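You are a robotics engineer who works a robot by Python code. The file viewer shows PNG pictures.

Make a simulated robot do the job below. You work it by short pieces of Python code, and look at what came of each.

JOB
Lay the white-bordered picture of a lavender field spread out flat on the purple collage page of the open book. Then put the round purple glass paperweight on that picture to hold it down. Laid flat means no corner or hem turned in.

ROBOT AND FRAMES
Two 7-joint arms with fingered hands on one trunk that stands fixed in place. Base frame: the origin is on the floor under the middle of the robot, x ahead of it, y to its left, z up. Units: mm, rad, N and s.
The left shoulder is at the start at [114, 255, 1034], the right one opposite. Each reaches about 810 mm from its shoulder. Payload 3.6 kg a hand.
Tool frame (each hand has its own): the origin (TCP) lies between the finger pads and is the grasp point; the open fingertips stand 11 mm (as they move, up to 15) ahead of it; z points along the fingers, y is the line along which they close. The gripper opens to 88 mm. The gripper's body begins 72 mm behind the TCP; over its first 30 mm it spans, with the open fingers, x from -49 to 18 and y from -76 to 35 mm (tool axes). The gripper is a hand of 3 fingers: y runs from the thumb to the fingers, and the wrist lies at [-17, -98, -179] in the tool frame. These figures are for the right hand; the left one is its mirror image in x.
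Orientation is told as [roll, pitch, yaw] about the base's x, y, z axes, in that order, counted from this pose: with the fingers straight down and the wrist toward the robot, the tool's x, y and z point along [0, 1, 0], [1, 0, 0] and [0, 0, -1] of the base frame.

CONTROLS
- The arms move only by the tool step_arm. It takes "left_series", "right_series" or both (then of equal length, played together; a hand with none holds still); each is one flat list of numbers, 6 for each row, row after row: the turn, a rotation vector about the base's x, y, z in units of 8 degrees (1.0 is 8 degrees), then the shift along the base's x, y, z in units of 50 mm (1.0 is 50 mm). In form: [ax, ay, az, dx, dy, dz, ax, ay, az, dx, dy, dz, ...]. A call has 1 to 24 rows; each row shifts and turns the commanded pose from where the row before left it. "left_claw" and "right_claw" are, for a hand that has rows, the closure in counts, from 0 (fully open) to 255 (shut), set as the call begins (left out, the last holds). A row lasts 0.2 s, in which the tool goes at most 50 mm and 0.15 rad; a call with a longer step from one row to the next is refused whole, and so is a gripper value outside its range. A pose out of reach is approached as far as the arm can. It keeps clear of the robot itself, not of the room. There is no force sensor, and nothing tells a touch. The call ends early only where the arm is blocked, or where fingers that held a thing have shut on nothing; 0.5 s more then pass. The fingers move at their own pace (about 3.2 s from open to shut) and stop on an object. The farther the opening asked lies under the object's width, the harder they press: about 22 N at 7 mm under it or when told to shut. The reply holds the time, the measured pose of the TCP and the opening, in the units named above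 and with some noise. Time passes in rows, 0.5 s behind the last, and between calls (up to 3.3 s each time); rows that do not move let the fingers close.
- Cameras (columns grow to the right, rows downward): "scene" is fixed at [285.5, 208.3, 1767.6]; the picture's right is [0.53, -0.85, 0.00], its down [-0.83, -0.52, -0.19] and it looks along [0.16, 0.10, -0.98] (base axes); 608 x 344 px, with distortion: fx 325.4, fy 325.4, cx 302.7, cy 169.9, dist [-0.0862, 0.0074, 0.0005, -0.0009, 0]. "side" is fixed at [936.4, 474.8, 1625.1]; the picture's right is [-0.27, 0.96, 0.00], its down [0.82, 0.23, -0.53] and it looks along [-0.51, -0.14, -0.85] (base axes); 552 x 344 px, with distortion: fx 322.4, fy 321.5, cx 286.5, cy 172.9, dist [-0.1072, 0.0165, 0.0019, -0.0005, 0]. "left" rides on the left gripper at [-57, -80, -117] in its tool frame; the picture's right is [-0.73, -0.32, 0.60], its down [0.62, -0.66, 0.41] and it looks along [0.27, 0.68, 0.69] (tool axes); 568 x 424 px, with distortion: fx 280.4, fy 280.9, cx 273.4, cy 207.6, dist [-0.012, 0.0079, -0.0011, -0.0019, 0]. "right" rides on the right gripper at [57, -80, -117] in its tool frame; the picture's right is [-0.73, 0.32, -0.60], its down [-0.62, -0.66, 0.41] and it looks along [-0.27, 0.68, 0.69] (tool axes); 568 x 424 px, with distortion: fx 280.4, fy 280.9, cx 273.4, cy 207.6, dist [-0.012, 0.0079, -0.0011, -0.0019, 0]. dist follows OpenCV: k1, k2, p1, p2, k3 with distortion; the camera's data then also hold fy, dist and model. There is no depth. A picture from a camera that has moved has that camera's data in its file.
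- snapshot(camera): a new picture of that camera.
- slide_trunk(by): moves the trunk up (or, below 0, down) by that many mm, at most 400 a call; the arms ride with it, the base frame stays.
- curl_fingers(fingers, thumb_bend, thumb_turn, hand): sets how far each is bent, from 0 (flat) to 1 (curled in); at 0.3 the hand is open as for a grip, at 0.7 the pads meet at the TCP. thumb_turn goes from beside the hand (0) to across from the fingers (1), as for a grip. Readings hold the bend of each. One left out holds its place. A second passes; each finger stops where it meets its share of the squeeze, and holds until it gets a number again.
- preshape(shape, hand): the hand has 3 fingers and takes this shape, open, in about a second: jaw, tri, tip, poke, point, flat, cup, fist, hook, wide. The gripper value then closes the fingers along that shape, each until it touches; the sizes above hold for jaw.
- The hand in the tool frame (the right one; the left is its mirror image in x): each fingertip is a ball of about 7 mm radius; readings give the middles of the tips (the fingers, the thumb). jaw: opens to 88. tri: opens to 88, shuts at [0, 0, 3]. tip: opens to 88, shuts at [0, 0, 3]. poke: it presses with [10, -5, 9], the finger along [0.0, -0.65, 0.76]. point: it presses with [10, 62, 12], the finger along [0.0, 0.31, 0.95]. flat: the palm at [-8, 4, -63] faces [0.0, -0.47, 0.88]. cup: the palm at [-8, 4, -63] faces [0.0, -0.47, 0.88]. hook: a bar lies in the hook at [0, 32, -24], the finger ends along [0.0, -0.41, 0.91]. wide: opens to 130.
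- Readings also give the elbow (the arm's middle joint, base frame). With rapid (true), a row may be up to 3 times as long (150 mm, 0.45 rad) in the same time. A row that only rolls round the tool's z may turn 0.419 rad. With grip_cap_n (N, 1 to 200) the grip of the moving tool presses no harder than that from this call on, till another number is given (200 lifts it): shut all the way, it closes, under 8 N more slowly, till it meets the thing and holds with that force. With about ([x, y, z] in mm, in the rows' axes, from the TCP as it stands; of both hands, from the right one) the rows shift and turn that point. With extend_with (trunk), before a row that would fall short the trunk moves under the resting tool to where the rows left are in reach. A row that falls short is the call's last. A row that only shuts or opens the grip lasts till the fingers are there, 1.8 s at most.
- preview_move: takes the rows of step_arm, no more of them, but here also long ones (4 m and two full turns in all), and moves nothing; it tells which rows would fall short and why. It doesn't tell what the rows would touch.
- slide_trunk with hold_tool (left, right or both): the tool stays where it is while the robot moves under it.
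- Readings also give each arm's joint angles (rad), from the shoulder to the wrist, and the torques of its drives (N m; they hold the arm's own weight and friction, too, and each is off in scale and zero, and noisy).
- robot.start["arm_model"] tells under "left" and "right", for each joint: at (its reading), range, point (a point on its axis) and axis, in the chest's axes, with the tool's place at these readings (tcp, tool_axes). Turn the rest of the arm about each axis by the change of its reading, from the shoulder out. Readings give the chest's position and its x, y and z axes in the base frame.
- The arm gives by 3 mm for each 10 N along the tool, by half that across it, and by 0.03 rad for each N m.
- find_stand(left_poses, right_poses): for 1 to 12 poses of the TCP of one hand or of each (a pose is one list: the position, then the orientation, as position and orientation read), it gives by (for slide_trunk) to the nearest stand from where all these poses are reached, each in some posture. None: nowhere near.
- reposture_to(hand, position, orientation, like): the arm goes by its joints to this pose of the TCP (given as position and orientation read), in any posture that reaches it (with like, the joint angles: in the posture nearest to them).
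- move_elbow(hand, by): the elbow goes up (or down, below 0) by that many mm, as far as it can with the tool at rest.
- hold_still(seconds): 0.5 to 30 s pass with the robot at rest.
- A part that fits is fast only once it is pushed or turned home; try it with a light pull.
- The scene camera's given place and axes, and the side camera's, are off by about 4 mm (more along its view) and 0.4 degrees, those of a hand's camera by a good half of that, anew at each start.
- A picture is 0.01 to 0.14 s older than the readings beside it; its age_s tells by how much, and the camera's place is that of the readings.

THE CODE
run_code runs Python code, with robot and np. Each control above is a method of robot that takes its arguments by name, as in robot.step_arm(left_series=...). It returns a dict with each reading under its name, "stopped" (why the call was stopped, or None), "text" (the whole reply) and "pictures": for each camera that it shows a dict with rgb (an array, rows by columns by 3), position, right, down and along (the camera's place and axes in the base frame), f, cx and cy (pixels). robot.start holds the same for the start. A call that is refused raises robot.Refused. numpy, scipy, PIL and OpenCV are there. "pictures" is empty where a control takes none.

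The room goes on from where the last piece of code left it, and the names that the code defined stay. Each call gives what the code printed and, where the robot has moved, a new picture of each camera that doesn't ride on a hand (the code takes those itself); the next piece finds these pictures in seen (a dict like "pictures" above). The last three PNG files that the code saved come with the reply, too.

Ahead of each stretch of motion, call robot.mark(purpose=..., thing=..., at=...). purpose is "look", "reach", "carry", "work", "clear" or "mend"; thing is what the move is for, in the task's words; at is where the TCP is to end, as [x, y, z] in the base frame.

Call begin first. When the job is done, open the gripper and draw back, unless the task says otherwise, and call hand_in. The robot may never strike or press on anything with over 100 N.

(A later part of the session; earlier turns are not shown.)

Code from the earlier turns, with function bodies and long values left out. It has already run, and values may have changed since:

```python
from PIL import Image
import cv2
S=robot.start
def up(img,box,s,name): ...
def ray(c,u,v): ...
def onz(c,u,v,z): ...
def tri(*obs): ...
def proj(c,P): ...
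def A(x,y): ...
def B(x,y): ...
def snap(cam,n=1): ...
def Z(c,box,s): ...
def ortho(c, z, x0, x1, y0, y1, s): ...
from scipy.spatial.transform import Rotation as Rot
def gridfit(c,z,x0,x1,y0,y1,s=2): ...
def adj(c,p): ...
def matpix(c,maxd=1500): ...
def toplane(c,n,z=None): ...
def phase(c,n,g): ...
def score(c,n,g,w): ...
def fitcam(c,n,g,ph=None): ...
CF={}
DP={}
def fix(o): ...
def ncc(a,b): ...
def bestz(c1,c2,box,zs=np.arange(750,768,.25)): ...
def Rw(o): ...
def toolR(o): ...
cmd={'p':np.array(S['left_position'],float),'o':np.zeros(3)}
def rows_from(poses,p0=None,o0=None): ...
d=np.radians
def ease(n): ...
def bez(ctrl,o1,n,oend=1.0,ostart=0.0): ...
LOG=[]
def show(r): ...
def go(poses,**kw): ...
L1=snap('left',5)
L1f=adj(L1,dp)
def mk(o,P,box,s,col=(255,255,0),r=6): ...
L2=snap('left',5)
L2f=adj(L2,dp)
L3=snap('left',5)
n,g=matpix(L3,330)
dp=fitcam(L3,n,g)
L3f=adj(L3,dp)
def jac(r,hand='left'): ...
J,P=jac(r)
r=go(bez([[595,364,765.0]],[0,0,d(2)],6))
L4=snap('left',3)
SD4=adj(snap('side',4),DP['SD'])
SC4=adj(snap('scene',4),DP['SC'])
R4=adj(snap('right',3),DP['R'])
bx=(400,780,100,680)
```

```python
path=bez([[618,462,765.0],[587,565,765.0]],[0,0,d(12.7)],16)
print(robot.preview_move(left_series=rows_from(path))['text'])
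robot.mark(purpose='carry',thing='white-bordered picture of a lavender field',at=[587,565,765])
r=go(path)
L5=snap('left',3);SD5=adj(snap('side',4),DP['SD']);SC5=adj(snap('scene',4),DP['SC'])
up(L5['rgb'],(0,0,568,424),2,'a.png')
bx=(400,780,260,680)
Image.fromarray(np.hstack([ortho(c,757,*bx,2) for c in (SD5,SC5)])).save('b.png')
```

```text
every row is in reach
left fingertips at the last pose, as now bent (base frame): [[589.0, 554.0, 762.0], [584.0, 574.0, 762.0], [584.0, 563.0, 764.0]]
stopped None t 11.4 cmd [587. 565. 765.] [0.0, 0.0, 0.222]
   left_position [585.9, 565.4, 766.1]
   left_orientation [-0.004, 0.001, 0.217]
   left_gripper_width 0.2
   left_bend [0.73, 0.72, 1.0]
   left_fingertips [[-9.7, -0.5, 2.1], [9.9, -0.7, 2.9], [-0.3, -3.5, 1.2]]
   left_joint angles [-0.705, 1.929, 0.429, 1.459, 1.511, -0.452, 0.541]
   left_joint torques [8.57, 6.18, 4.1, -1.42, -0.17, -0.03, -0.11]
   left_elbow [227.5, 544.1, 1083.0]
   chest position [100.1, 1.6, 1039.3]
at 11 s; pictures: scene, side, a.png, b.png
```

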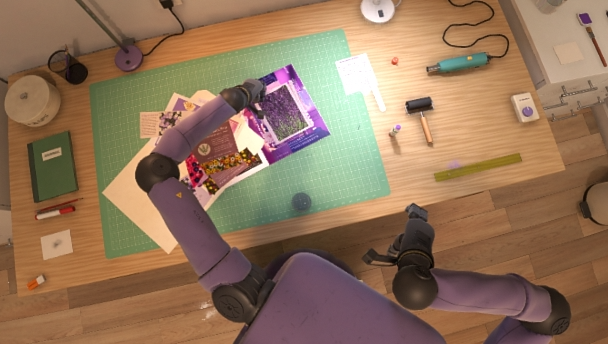

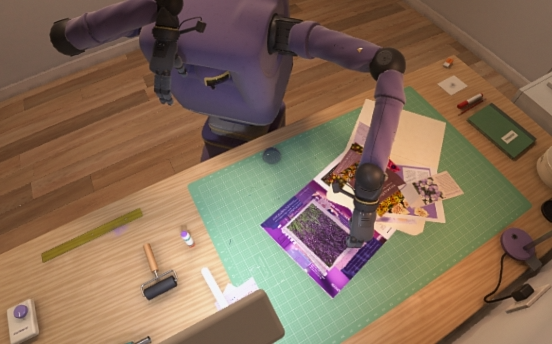

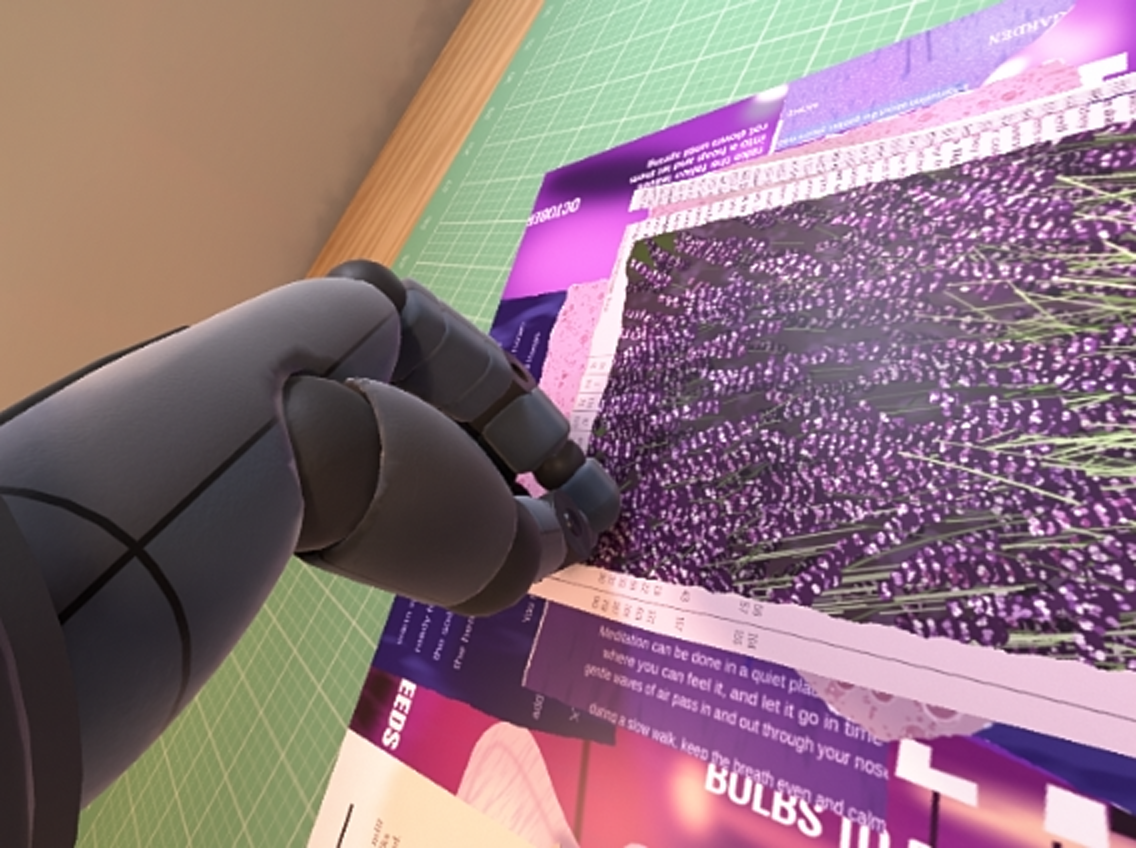

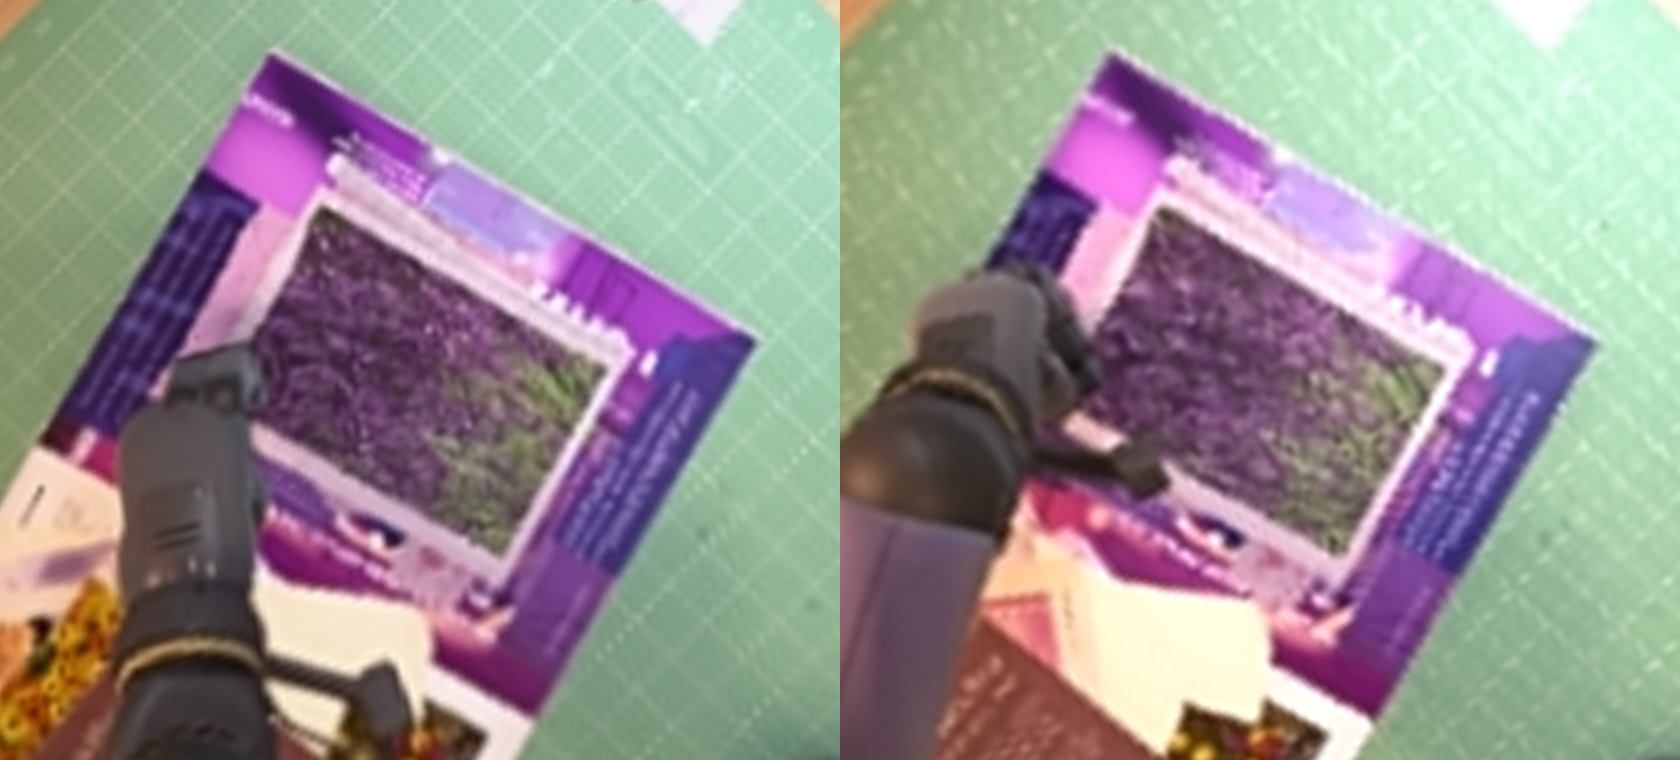

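```python
robot.mark(purpose='clear',thing='white-bordered picture of a lavender field',at=[587,565,790])
r=go(bez([[587,565,790]],cmd['o'],3))
YW=d(-65)
path=bez([[570,540,860],[385,285,890],[371,264,830]],[0,0,YW],17,oend=.9)
pv=robot.preview_move(left_series=rows_from(path+[([371,264,768],[0,0,YW]),([380,272,820],[0,0,YW]),([591,475,820],[0,0,d(-40)]),([591,475,772],[0,0,d(-40)])]));print(pv['text'])
rr=np.array(rows_from(path)).reshape(-1,6);print(np.linalg.norm(rr[:,:3],axis=1).max()*d(8),np.linalg.norm(rr[:,3:],axis=1).max()*50)
if pv['text'].startswith('every'):
    robot.mark(purpose='reach',thing='round purple glass paperweight',at=[371,264,769])
    r=go(path,left_claw=0)
    L6=snap('left',5);SD6=adj(snap('side',4),DP['SD']);SC6=adj(snap('scene',4),DP['SC'])
    up(L6['rgb'],(0,0,568,424),2,'a.png')
    Image.fromarray(np.hstack([ortho(c,757,*bx,2) for c in (SD6,SC6)])).save('b.png')
```

```text
stopped None t 12.5 cmd [587. 565. 790.] [0.0, 0.0, 0.222]
   left_position [585.4, 564.5, 790.2]
   left_orientation [-0.004, 0.003, 0.217]
   left_gripper_width 0.2
   left_bend [0.72, 0.7, 1.0]
   left_fingertips [[-9.7, 2.4, 3.3], [10.5, 1.9, 2.8], [0.0, -4.1, 1.9]]
   left_joint angles [-0.627, 1.904, 0.431, 1.478, 1.527, -0.527, 0.503]
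   left_joint torques [8.95, 8.45, 5.71, -1.67, -0.1, 0.49, -0.03]
   left_elbow [218.3, 543.3, 1085.0]
   chest position [100.3, 1.9, 1039.3]
every row is in reach
left fingertips at the last pose, as now bent (base frame): [[586.0, 464.0, 769.0], [599.0, 480.0, 769.0], [587.0, 476.0, 770.0]]
0.1327996740778943 35.02677239261247
stopped None t 16.3 cmd [371. 264. 830.] [0.0, 0.0, -1.134]
   left_position [370.6, 262.2, 830.3]
   left_orientation [0.0, 0.003, -1.131]
   left_gripper_width 80.5
   left_bend [0.3, 0.37, 0.98]
   left_fingertips [[-10.5, 51.9, 3.3], [8.9, 51.6, 3.0], [-0.6, -52.4, 1.3]]
   left_joint angles [-0.218, 1.562, 0.372, 2.485, 1.655, -0.894, -0.279]
   left_joint torques [4.71, 7.81, 4.78, 0.39, 0.12, 0.39, -0.09]
   left_elbow [143.9, 568.5, 1027.4]
   chest position [99.1, 1.5, 1037.2]
at 24 s; pictures: scene, side, a.png, b.png
```

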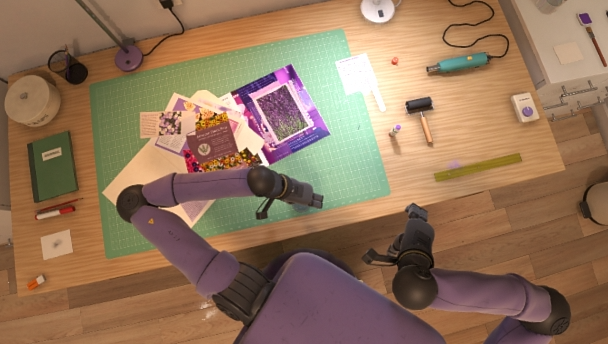

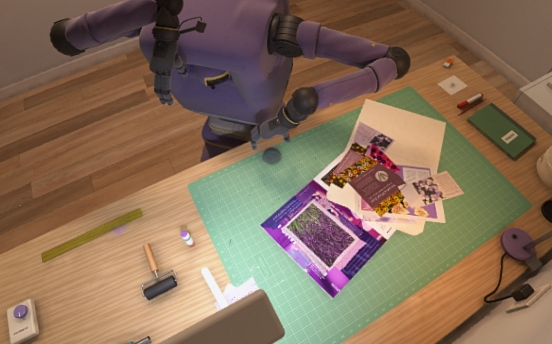

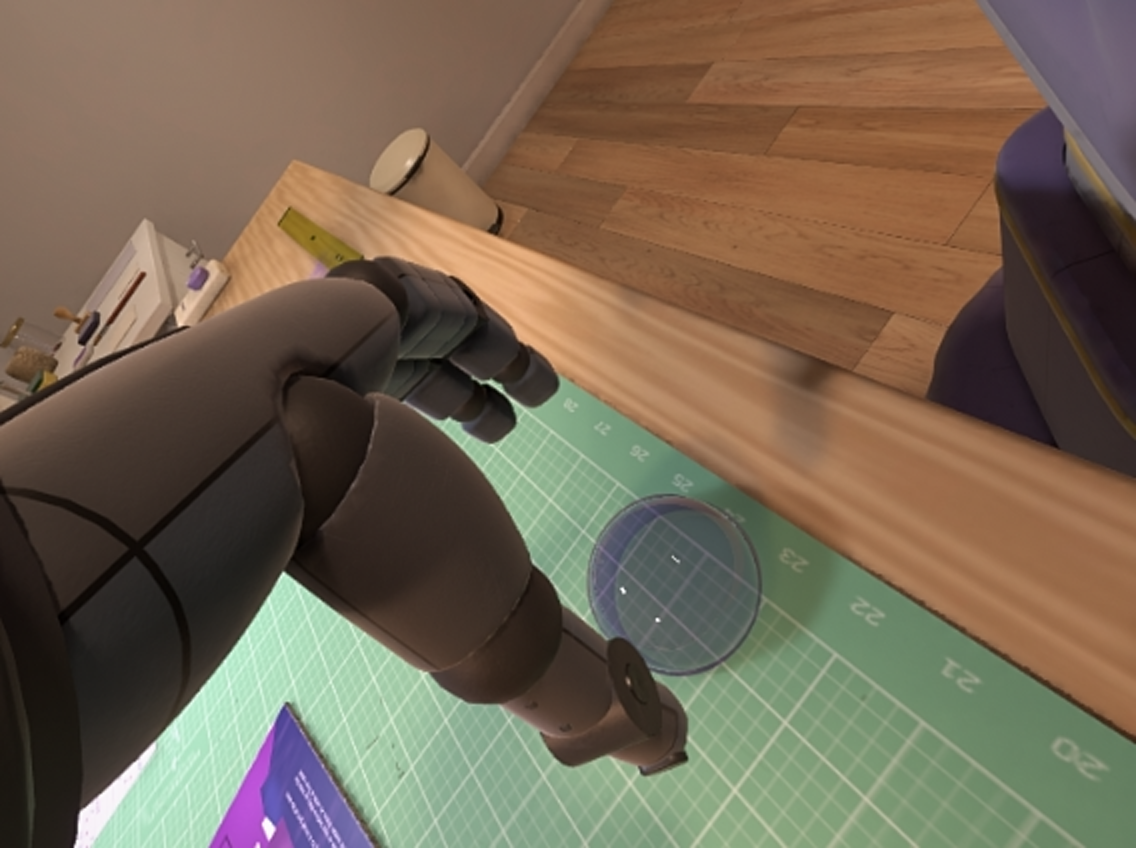

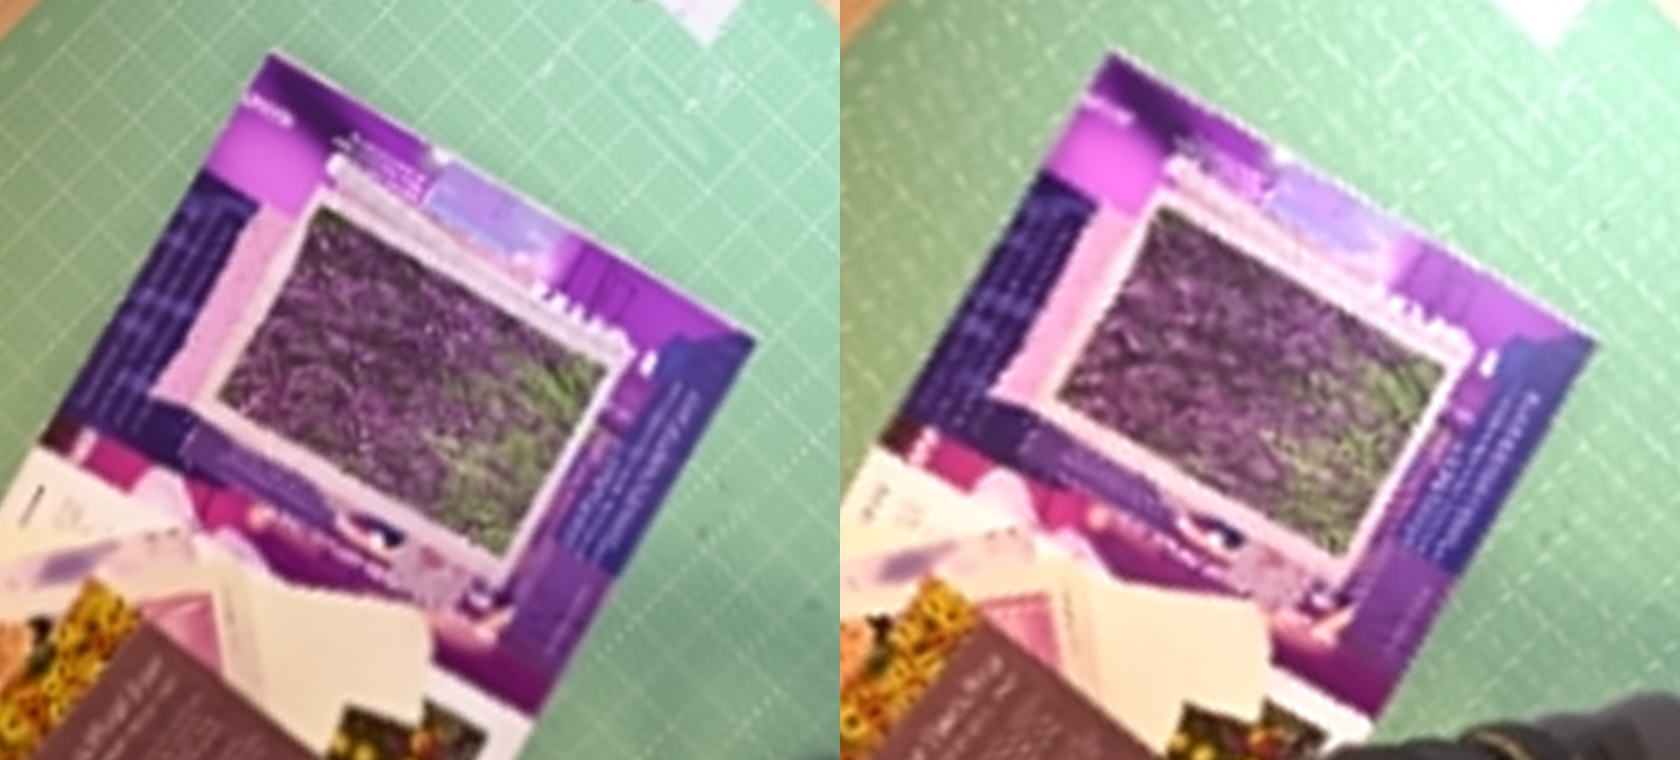

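```python
n,g=matpix(L6,330);print(phase(L6,n,g))
dp=fitcam(L6,n,g);L6f=adj(L6,dp);print(dp,L6f['position'])
up(L6['rgb'],(280,235,395,350),9,'a.png')
o=ortho(L6f,753,320,430,205,315,9)
Image.fromarray(o).save('b.png')
```

```text
[ 1.8 24.6]
[ 0.4  2.  -0.4 -2.1  3.   1.9] [286.  312.7 948. ]
at 24 s; pictures: a.png, b.png
```

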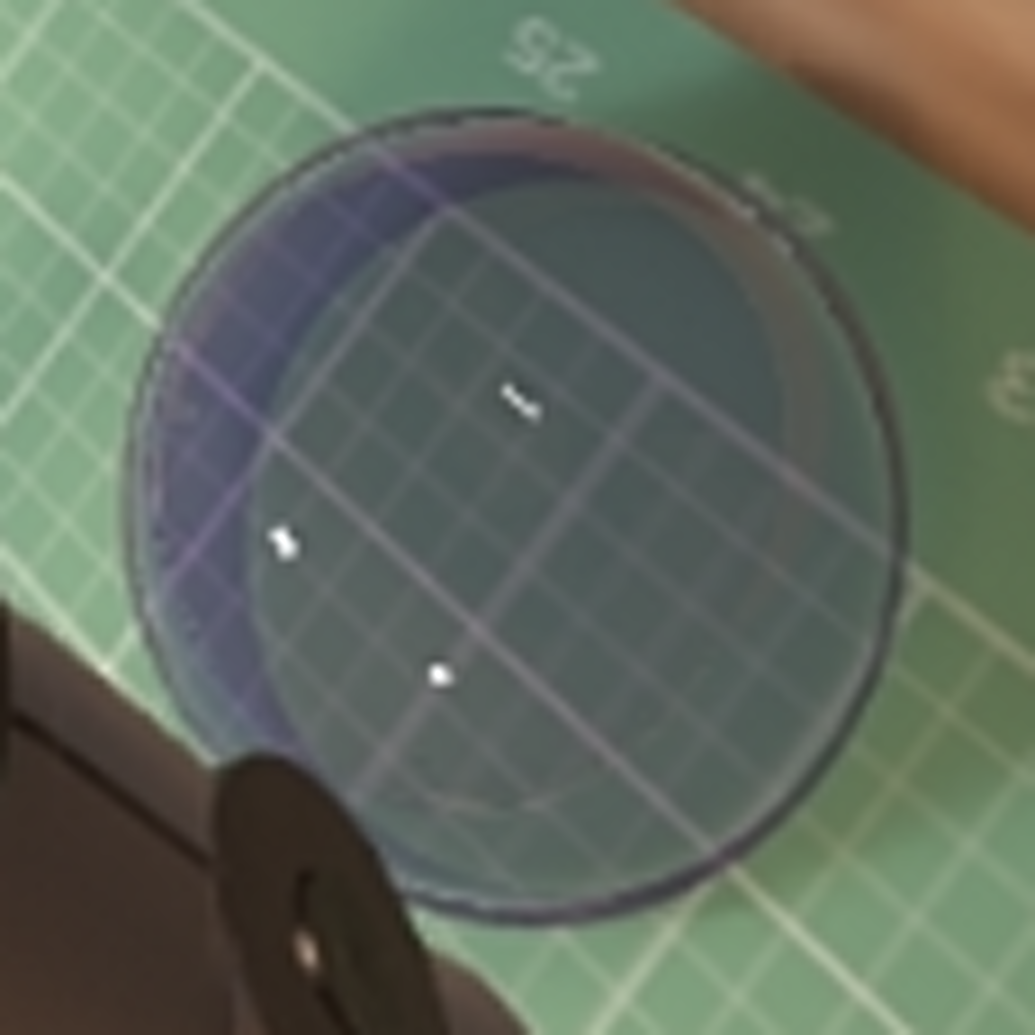

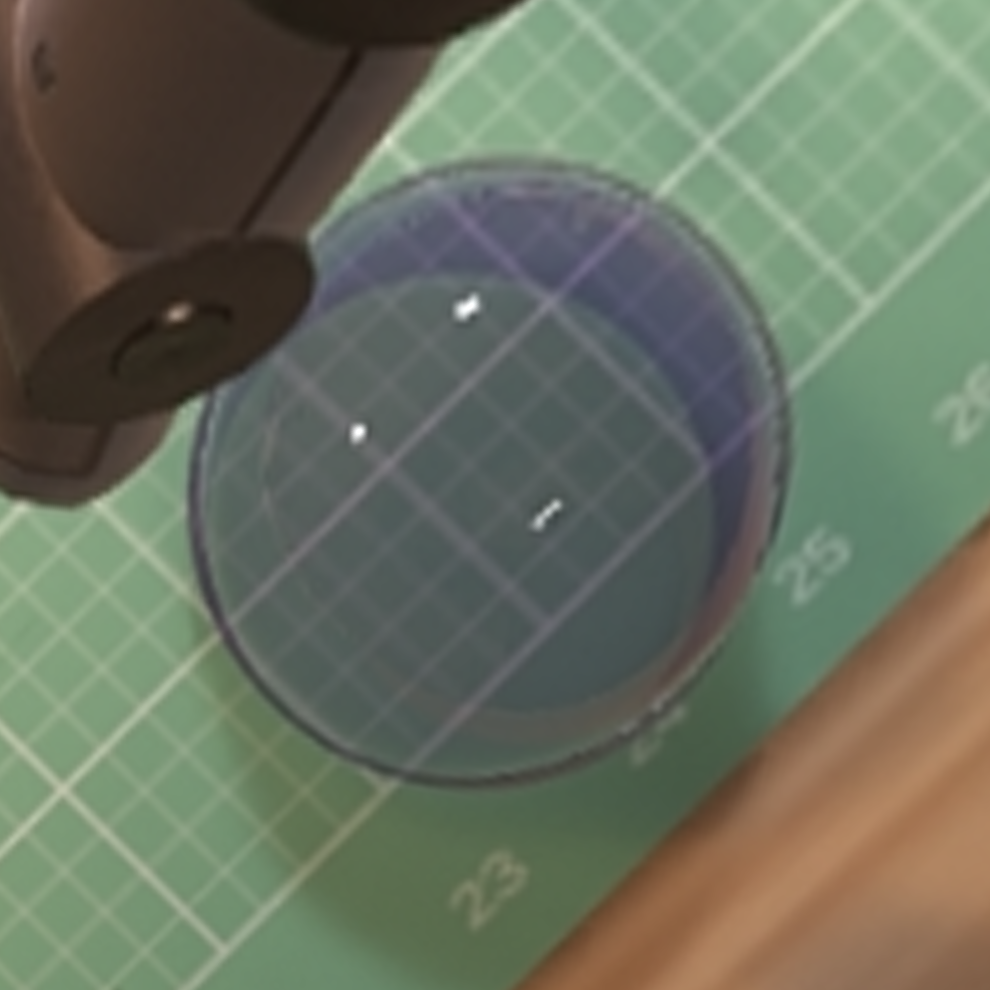

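```python
robot.mark(purpose='reach',thing='round purple glass paperweight',at=[372,263,770])
r=go(bez([[372.3,263.8,769.5]],[0,0,YW],7),left_claw=20)
r=go([(cmd['p'],cmd['o'])]*2,left_claw=255)
L7=snap('left',1)
up(L7['rgb'],(0,0,568,424),2,'a.png')
```

```text
stopped None t 26.8 cmd [372.3 263.8 769.5] [0.0, 0.0, -1.134]
   left_position [372.9, 263.5, 769.3]
   left_orientation [0.001, -0.001, -1.133]
   left_gripper_width 78.5
   left_bend [0.33, 0.36, 0.98]
   left_fingertips [[-9.2, 47.5, 5.0], [9.8, 47.5, 4.1], [-0.2, -49.6, 1.9]]
   left_joint angles [-0.473, 1.681, 0.323, 2.435, 1.484, -0.616, -0.281]
   left_joint torques [5.78, 7.16, 4.87, 1.23, 0.03, 0.35, -0.03]
   left_elbow [165.5, 564.2, 1047.6]
   chest position [99.2, 1.8, 1037.6]
stopped None t 31.1 cmd [372.3 263.8 769.5] [0.0, 0.0, -1.134]
   left_position [373.1, 263.7, 769.6]
   left_orientation [0.001, 0.003, -1.131]
   left_gripper_width 0.0
   left_bend [0.72, 0.7, 1.0]
   left_fingertips [[-10.3, 2.4, 3.2], [9.4, 1.8, 3.2], [0.9, -6.0, 1.7]]
   left_joint angles [-0.473, 1.688, 0.325, 2.435, 1.484, -0.614, -0.272]
   left_joint torques [5.49, 6.75, 4.63, 1.04, 0.12, 0.41, -0.06]
   left_elbow [166.7, 564.3, 1051.1]
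   chest position [99.3, 2.0, 1037.8]
at 31 s; pictures: scene, side, a.png
```

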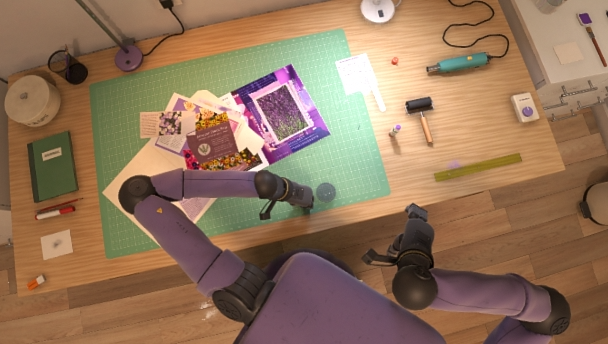

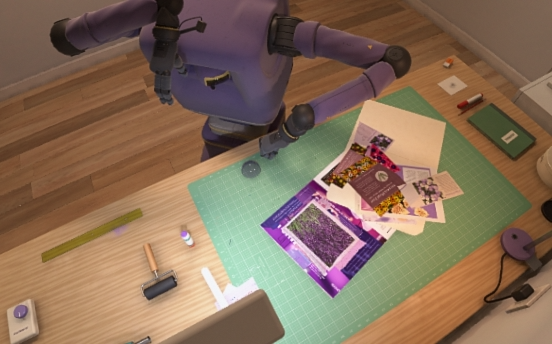

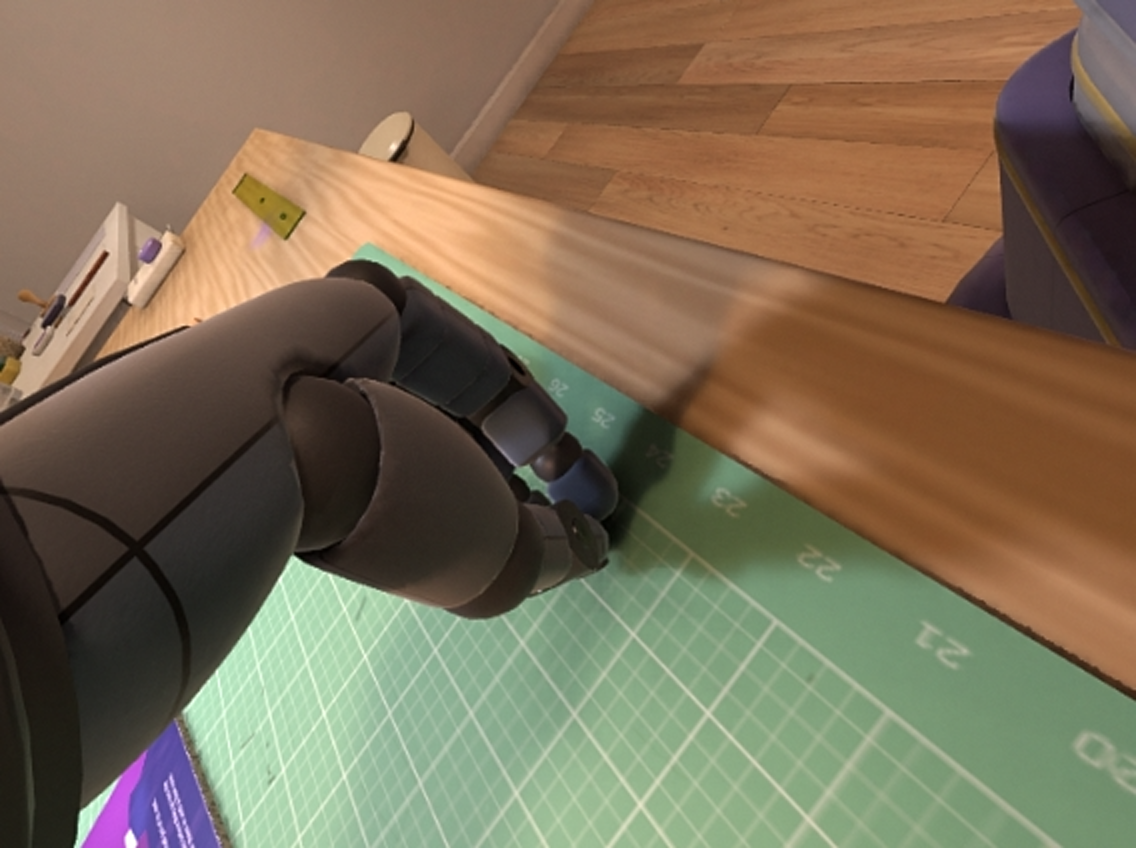

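```python
print(LOG[-1][2]['text'])
print(LOG[-1][2]['pictures'].keys(),LOG[-2][2]['pictures'].keys())
SD8=adj(snap('side',2),DP['SD']);SC8=adj(snap('scene',2),DP['SC']);R8=adj(snap('right',1),DP['R'])
b2=(320,500,150,330)
Image.fromarray(np.hstack([ortho(c,753,*b2,3) for c in (SD8,SC8,R8)])).save('a.png')
pp=LOG[-2][2]['pictures']
if 'left' in pp: up(pp['left']['rgb'],(0,0,568,424),2,'b.png')
Image.fromarray(np.hstack([cv2.resize(c['rgb'][110:190,230:310],None,fx=9,fy=9,interpolation=cv2.INTER_CUBIC) for c in (pp['side'],SD8)])).save('c.png')
```

```text
time_s: 31.1
left_position: [373.1, 263.7, 769.6]
left_orientation: [0.001, 0.003, -1.131]
left_gripper_width: 0.0
left_shape: jaw
left_bend: [0.72, 0.7, 1.0]
left_fingertips: [[-10.3, 2.4, 3.2], [9.4, 1.8, 3.2], [0.9, -6.0, 1.7]]
left_joint angles: [-0.473, 1.688, 0.325, 2.435, 1.484, -0.614, -0.272]
left_joint torques: [5.49, 6.75, 4.63, 1.04, 0.12, 0.41, -0.06]
left_elbow: [166.7, 564.3, 1051.1]
right_position: [412.2, 25.6, 1043.4]
right_orientation: [-0.003, 0.001, 0.0]
right_gripper_width: 87.8
right_shape: jaw
right_bend: [0.3, 0.3, 0.97]
right_fingertips: [[9.7, 50.5, 3.1], [-9.9, 50.4, 2.3], [-0.8, -50.6, 1.5]]
right_joint angles: [2.178, 0.094, -1.206, 1.977, -1.717, 1.986, -1.344]
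right_joint torques: [11.55, 1.4, 4.83, -1.55, -0.46, 0.02, 0.13]
right_elbow: [403.2, -256.2, 1156.8]
left joints allow a turn about the tool's z of: [3.665, -0.175]
trunk travel left (down, up): [-180.0, 577.0]
chest position: [99.3, 2.0, 1037.8]
chest axes: [[0.9684, -0.0003, -0.2493], [0.0, 1.0, -0.0012], [0.2493, 0.0012, 0.9684]]
dict_keys([]) dict_keys([])
Traceback (most recent call last):
  File "code19", line 9, in <module>
    Image.fromarray(np.hstack([cv2.resize(c['rgb'][110:190,230:310],None,fx=9,fy=9,interpolation=cv2.INTER_CUBIC) for c in (pp['side'],SD8)])).save('c.png')
                                                                                                                            ~~^^^^^^^^
KeyError: 'side'
at 31 s; pictures: a.png
```

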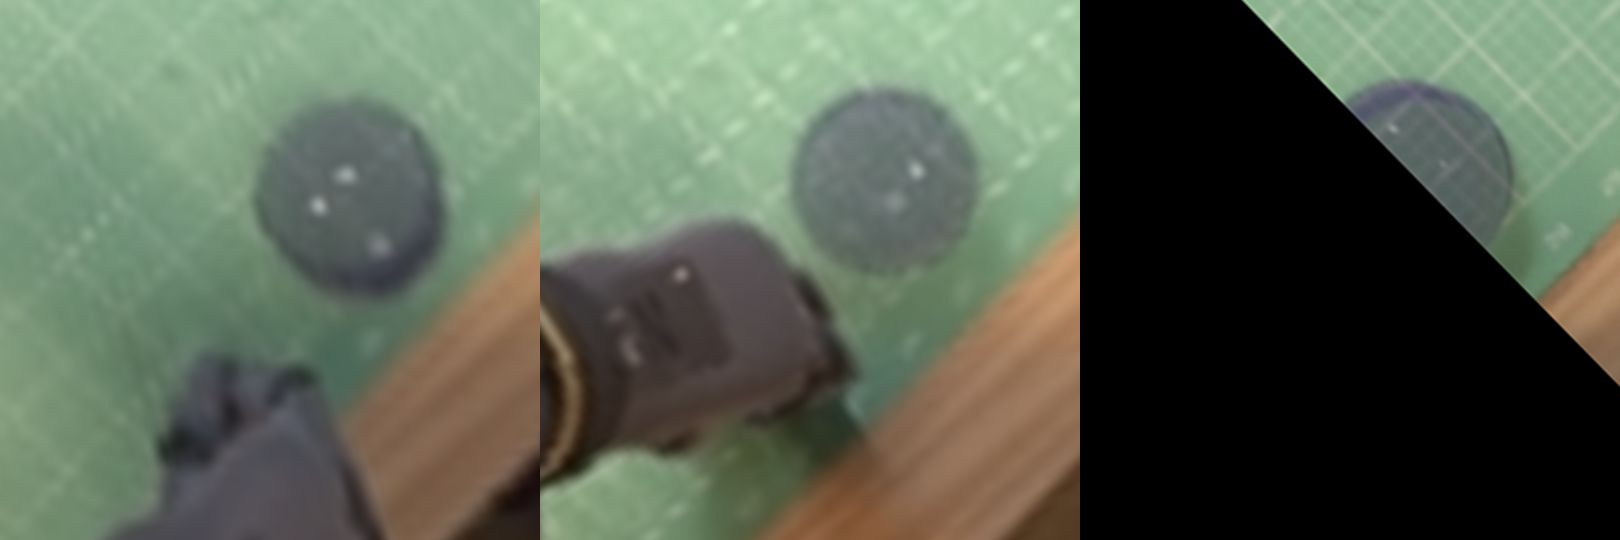

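```python
from scipy.ndimage import map_coordinates
def outline(c,ctr,s=9,rmin=26,rmax=48):
    bx=(ctr[0]-60,ctr[0]+60,ctr[1]-60,ctr[1]+60);o=ortho(c,753,*bx,s)
    G=o[...,1].astype(float)-0.5*o[...,2];out=[]
    for a in np.radians(np.arange(0,360,2)):
        rr=np.arange(rmin,rmax,.1);X=ctr[0]+rr*np.cos(a);Y=ctr[1]+rr*np.sin(a)
        p=map_coordinates(G,[(bx[1]-X)*s,(bx[3]-Y)*s],order=1)
        if p.min()<=0: continue
        gp=np.convolve(np.log(p+5),np.r_[np.ones(8),-np.ones(8)],'same');gp[:10]=0;gp[-10:]=0;i=np.argmax(gp)
        out.append((X[i],Y[i]));mk(o,(X[i],Y[i]),bx,s,(255,255,0),1)
    return np.array(out),o
ctr=np.array([371.4,264.0])
O6,o6=outline(L6f,ctr);O0,o0=outline(CF['L'],ctr,rmax=41)
Image.fromarray(np.hstack([o6[100:900,200:1000],o0[100:900,200:1000]])).save('a.png')
a6=np.degrees(np.arctan2(*(O6-ctr).T[::-1]))%360;O6=O6[(a6<20)|(a6>76)]
def hull_r(c,O,ctr,zs):
    C=c['position'];res=[]
    for z in zs:
        Q=O+(C[:2]-O)*z/(C[2]-753);dd=np.sort(np.linalg.norm(Q-ctr,axis=1));res.append(dd[2:6].mean())
    return np.array(res)
zs=np.arange(0,44,2.)
print(np.c_[zs,hull_r(L6f,O6,ctr,zs),hull_r(CF['L'],O0,ctr,zs)])
v=ctr-L6f['position'][:2];v/=np.linalg.norm(v);side=(O6-ctr)@np.array([-v[1],v[0]])>0
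print(np.c_[zs,hull_r(L6f,O6[side],ctr,zs),hull_r(L6f,O6[~side],ctr,zs)])
up(L7['rgb'],(220,190,340,320),8,'b.png')
up(L6['rgb'],(240,280,360,400),8,'c.png')
```

```text
[[ 0.  28.7 28.9]
 [ 2.  29.3 29.6]
 [ 4.  29.1 30.3]
 [ 6.  28.9 30.8]
 [ 8.  28.8 30.7]
 [10.  28.7 30.3]
 [12.  28.6 29.9]
 [14.  28.4 29.4]
 [16.  27.8 29. ]
 [18.  26.8 28.5]
 [20.  25.5 28. ]
 [22.  24.3 27. ]
 [24.  23.1 26. ]
 [26.  21.9 24.9]
 [28.  20.7 23.8]
 [30.  19.4 22.8]
 [32.  18.1 21.7]
 [34.  16.9 20.7]
 [36.  15.6 19.6]
 [38.  14.5 18.5]
 [40.  13.3 17.4]
 [42.  12.2 16.4]]
[[ 0.  28.7 28.7]
 [ 2.  29.4 29.3]
 [ 4.  30.1 29.1]
 [ 6.  30.7 28.9]
 [ 8.  31.  28.8]
 [10.  31.1 28.7]
 [12.  31.1 28.6]
 [14.  30.  28.5]
 [16.  28.7 28.4]
 [18.  27.3 28.2]
 [20.  26.  28. ]
 [22.  24.7 26.9]
 [24.  23.3 25.5]
 [26.  22.  24.1]
 [28.  20.7 22.7]
 [30.  19.4 21.3]
 [32.  18.1 19.8]
 [34.  16.9 18.5]
 [36.  15.6 17.1]
 [38.  14.5 15.7]
 [40.  13.3 14.3]
 [42.  12.2 12.9]]
at 31 s; pictures: a.png, b.png, c.png
```

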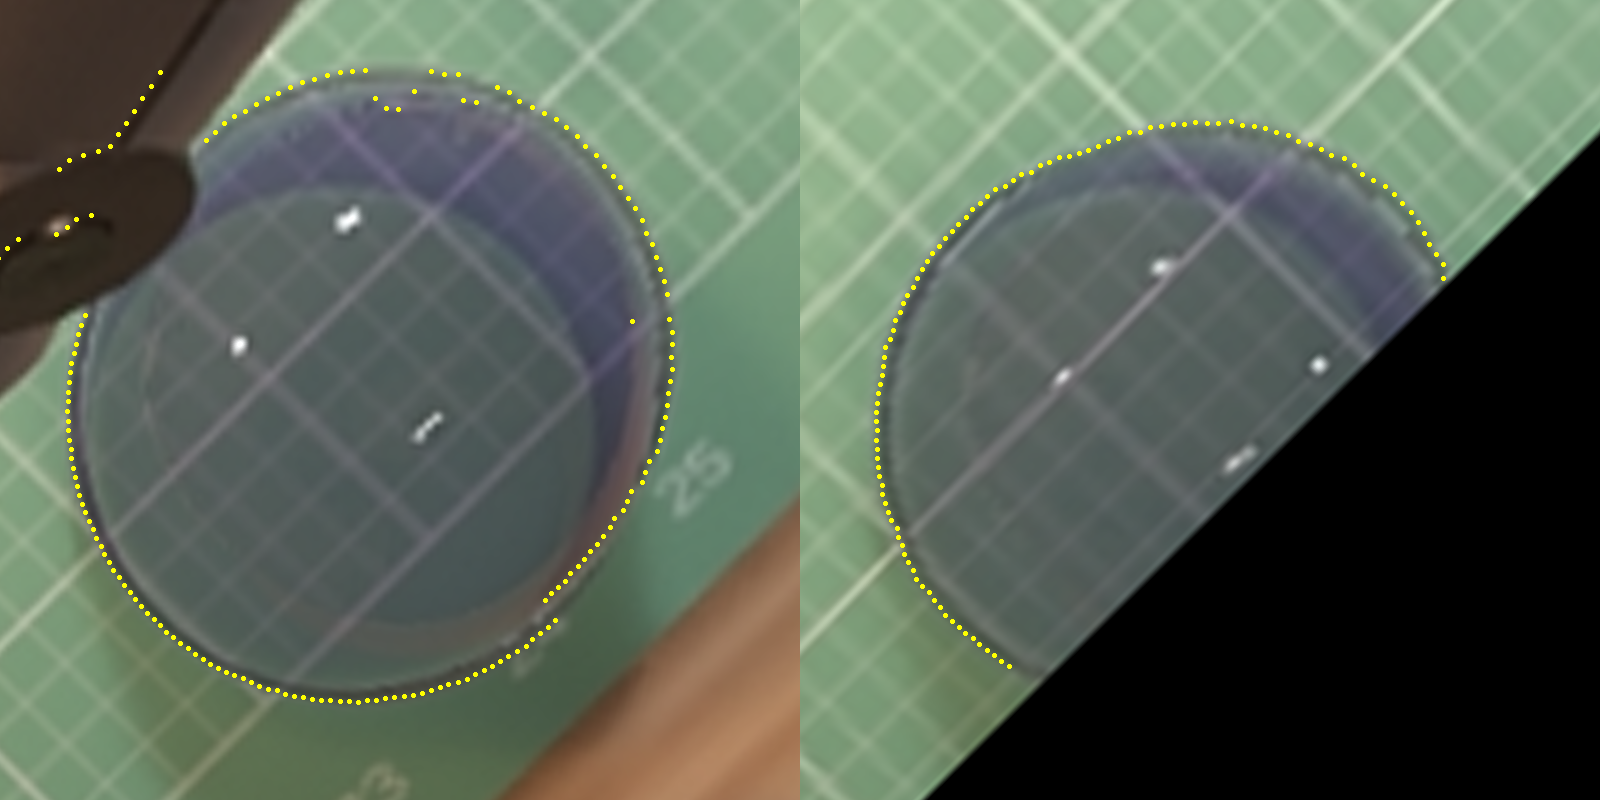

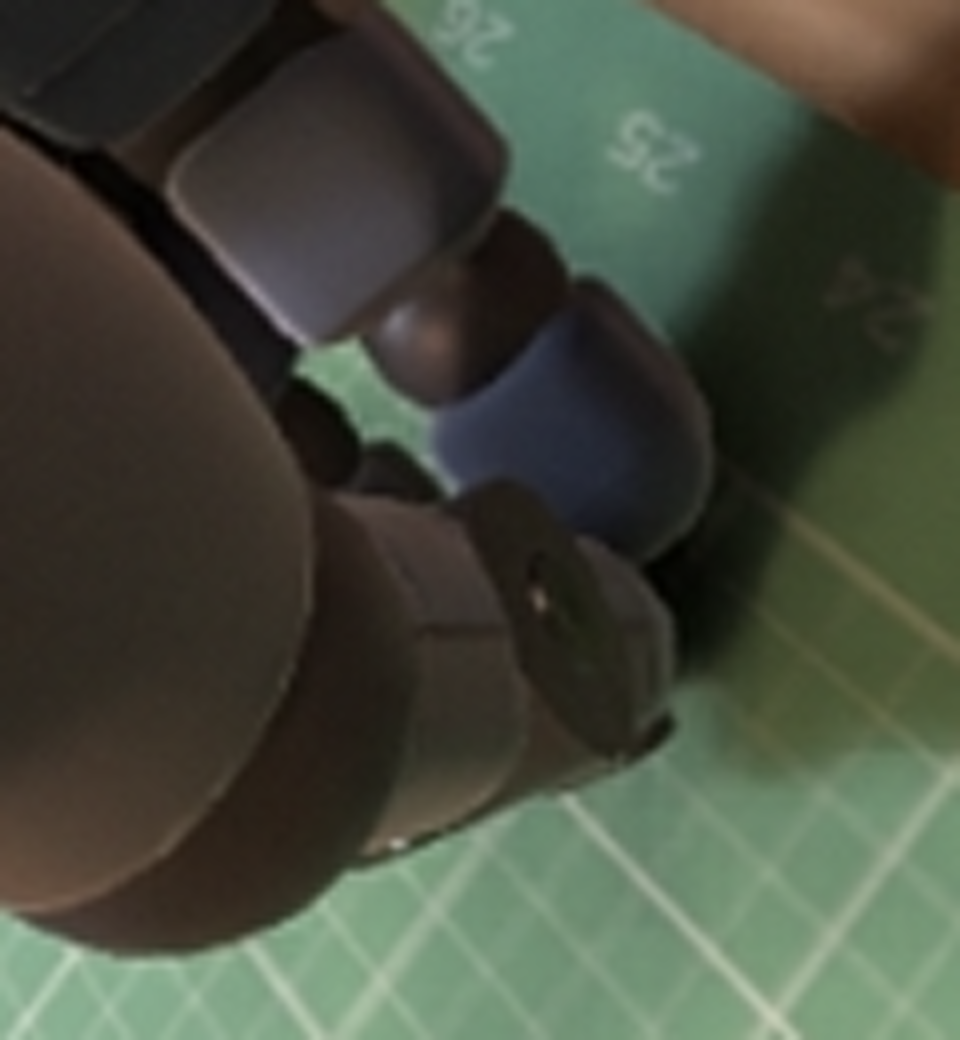

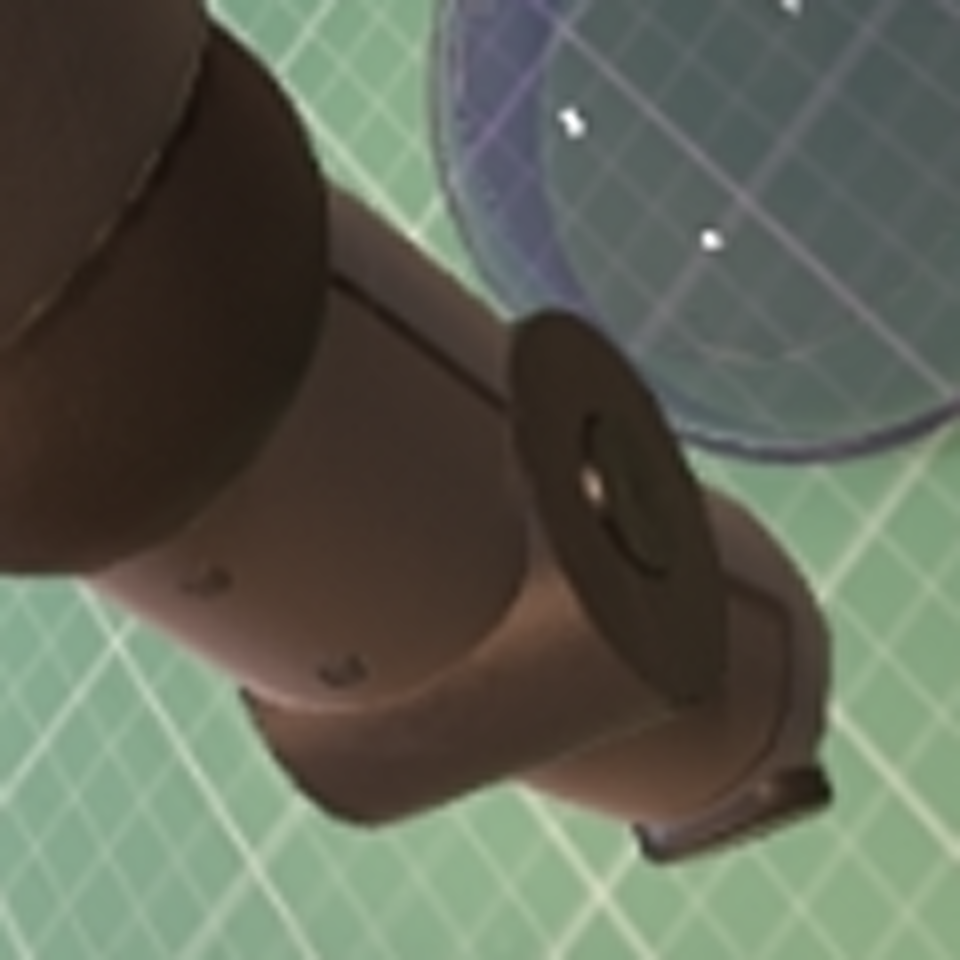

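```python
O2=[0,-0.03,d(-50)]
path=bez([[368,267,825],[425,224,835],[440,213.5,812]],O2,16)
pv=robot.preview_move(left_series=rows_from(path+[([440,213.5,769],O2),([445,220,810],O2),([591,475,810],O2),([591,475,773],O2),([591,475,860],O2)]));print(pv['text'])
if pv['text'].startswith('every'):
    robot.mark(purpose='mend',thing='round purple glass paperweight',at=[440,213,769])
    r=go(path,left_claw=0)
    L9=snap('left',1)
    up(L9['rgb'],(0,0,568,424),2,'a.png')
    n,g=matpix(L9,330);print(phase(L9,n,g))
    dp=fitcam(L9,n,g);L9f=adj(L9,dp);print(dp,L9f['position'])
    Image.fromarray(ortho(L9f,753,390,500,155,265,9)).save('b.png')
```

```text
every row is in reach
left fingertips at the last pose, as now bent (base frame): [[584.0, 466.0, 857.0], [600.0, 479.0, 857.0], [587.0, 479.0, 858.0]]
stopped None t 34.7 cmd [440.  213.5 812. ] [0.0, -0.03, -0.873]
   left_position [439.9, 211.6, 812.3]
   left_orientation [-0.004, -0.028, -0.877]
   left_gripper_width 82.3
   left_bend [0.3, 0.34, 0.98]
   left_fingertips [[-10.2, 51.1, 2.6], [9.4, 51.2, 2.5], [0.0, -51.8, 0.7]]
   left_joint angles [-0.616, 2.044, 0.579, 2.384, 1.185, -0.489, 0.52]
   left_joint torques [8.05, 4.85, 5.08, -0.38, -0.16, 0.49, -0.01]
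   left_elbow [246.7, 525.7, 1116.5]
   chest position [99.6, 1.8, 1037.8]
[ 1.2 23.8]
[-0.5  3.3  1.  -2.5  3.7  2.2] [343.  243.4 927.7]
at 35 s; pictures: scene, side, a.png, b.png
```

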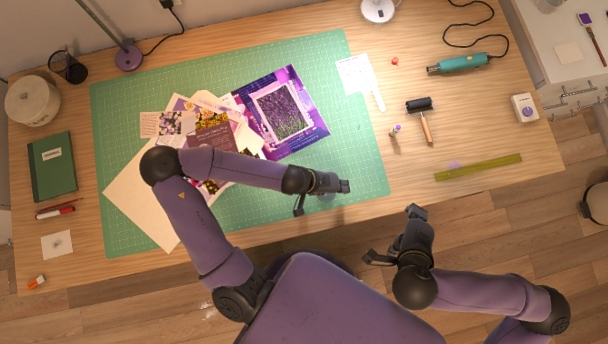

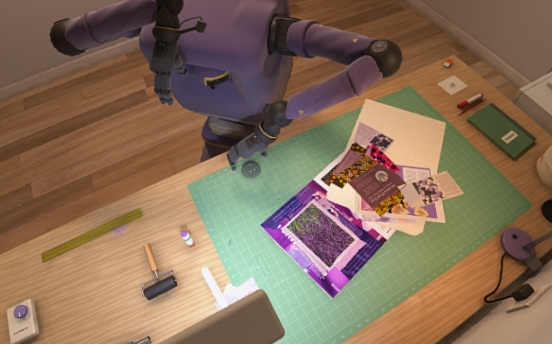

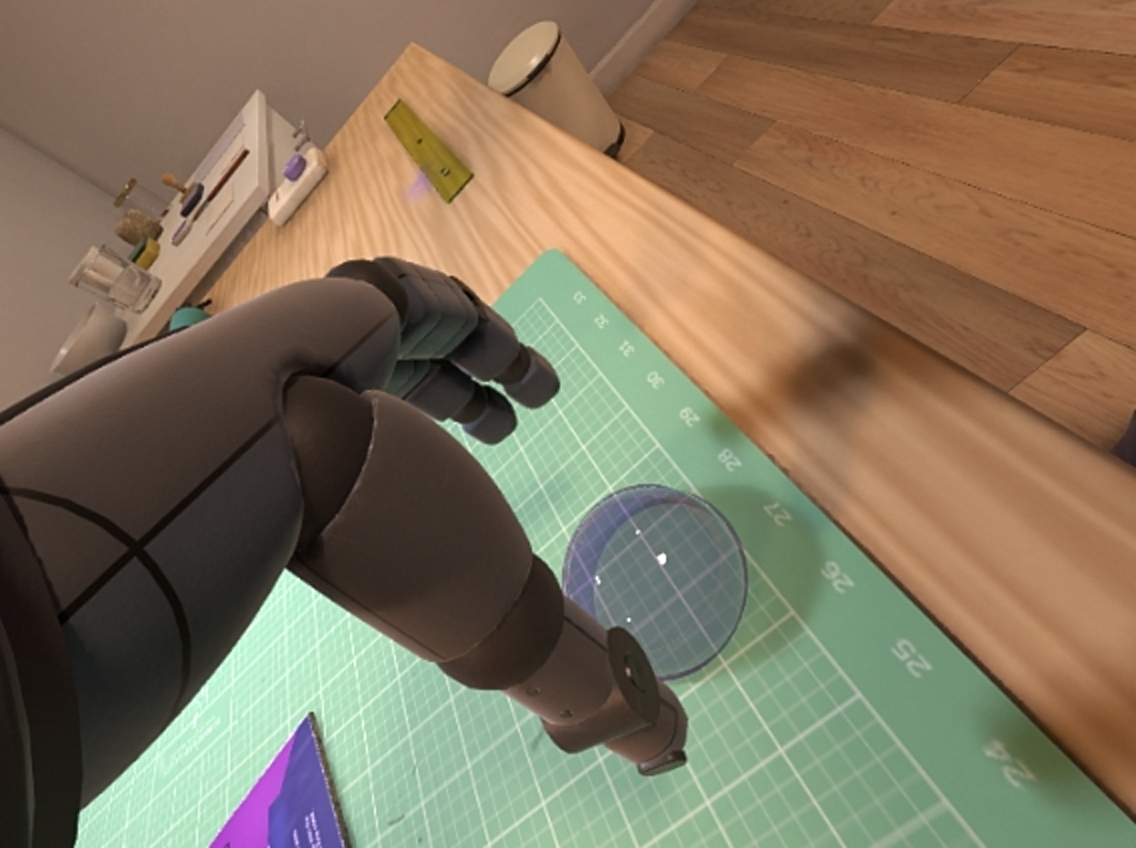

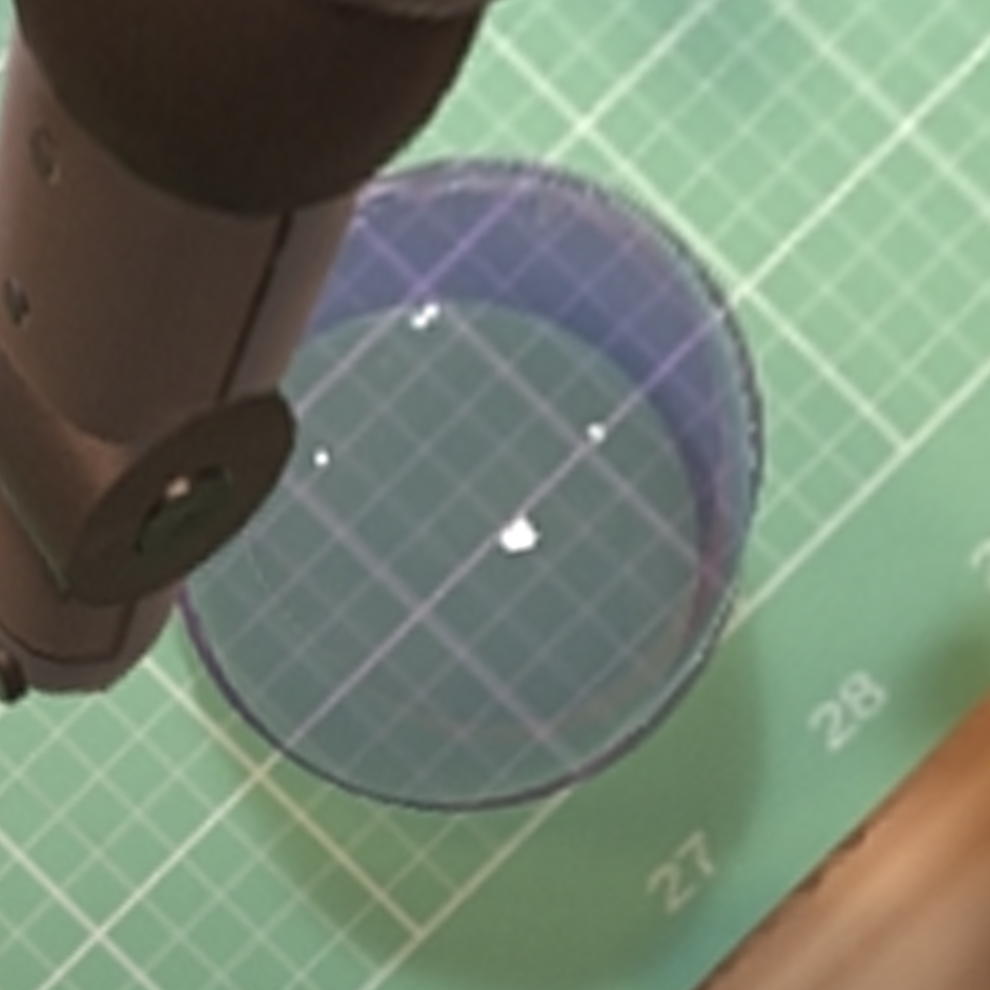

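```python
r=go(bez([[439.8,212.8,769.3]],O2,6),left_claw=50,grip_cap_n=7)
L10=snap('left',1);SD10=adj(snap('side',1),DP['SD']);R10=adj(snap('right',1),DP['R'])
def overlay(c,r,box,s,name,ctr=None):
    im=cv2.resize(c['rgb'][box[1]:box[3],box[0]:box[2]],None,fx=s,fy=s,interpolation=cv2.INTER_CUBIC)
    f=lambda uv:(int((uv[0]+.5-box[0])*s),int((uv[1]+.5-box[1])*s))
    for t in r['left_fingertips']:
        P=np.array(r['left_position'])+toolR(r['left_orientation'])@np.array(t)
        cv2.circle(im,f(proj(c,P)[0]),int(7*c['f']*s/((P-c['position'])@c['along'])),(255,255,0),1)
    if ctr is not None:
        for a in np.radians(np.arange(0,360,6)):
            cv2.circle(im,f(proj(c,[ctr[0]+28*np.cos(a),ctr[1]+28*np.sin(a),ctr[2]])[0]),1,(255,0,0),2)
    Image.fromarray(im).save(name)
overlay(L10,r,(210,170,380,380),5,'a.png',list(r['left_position'][:2])+[753])
overlay(SD10,r,(220,125,300,200),12,'b.png')
overlay(R10,r,(0,150,110,290),7,'c.png')
```

```text
stopped None t 36.4 cmd [439.8 212.8 769.3] [0.0, -0.03, -0.873]
   left_position [440.0, 211.2, 771.1]
   left_orientation [-0.006, -0.028, -0.87]
   left_gripper_width 71.6
   left_bend [0.38, 0.37, 0.98]
   left_fingertips [[-9.8, 42.9, 3.2], [9.9, 42.7, 3.1], [0.8, -42.9, 2.9]]
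   left_joint angles [-0.819, 2.049, 0.637, 2.351, 0.935, -0.468, 0.672]
   left_joint torques [8.29, 3.0, 5.06, 0.68, -0.17, 0.32, -0.02]
   left_elbow [266.8, 523.4, 1090.7]
   chest position [99.6, 1.8, 1037.8]
at 36 s; pictures: scene, side, a.png, b.png, c.png
```

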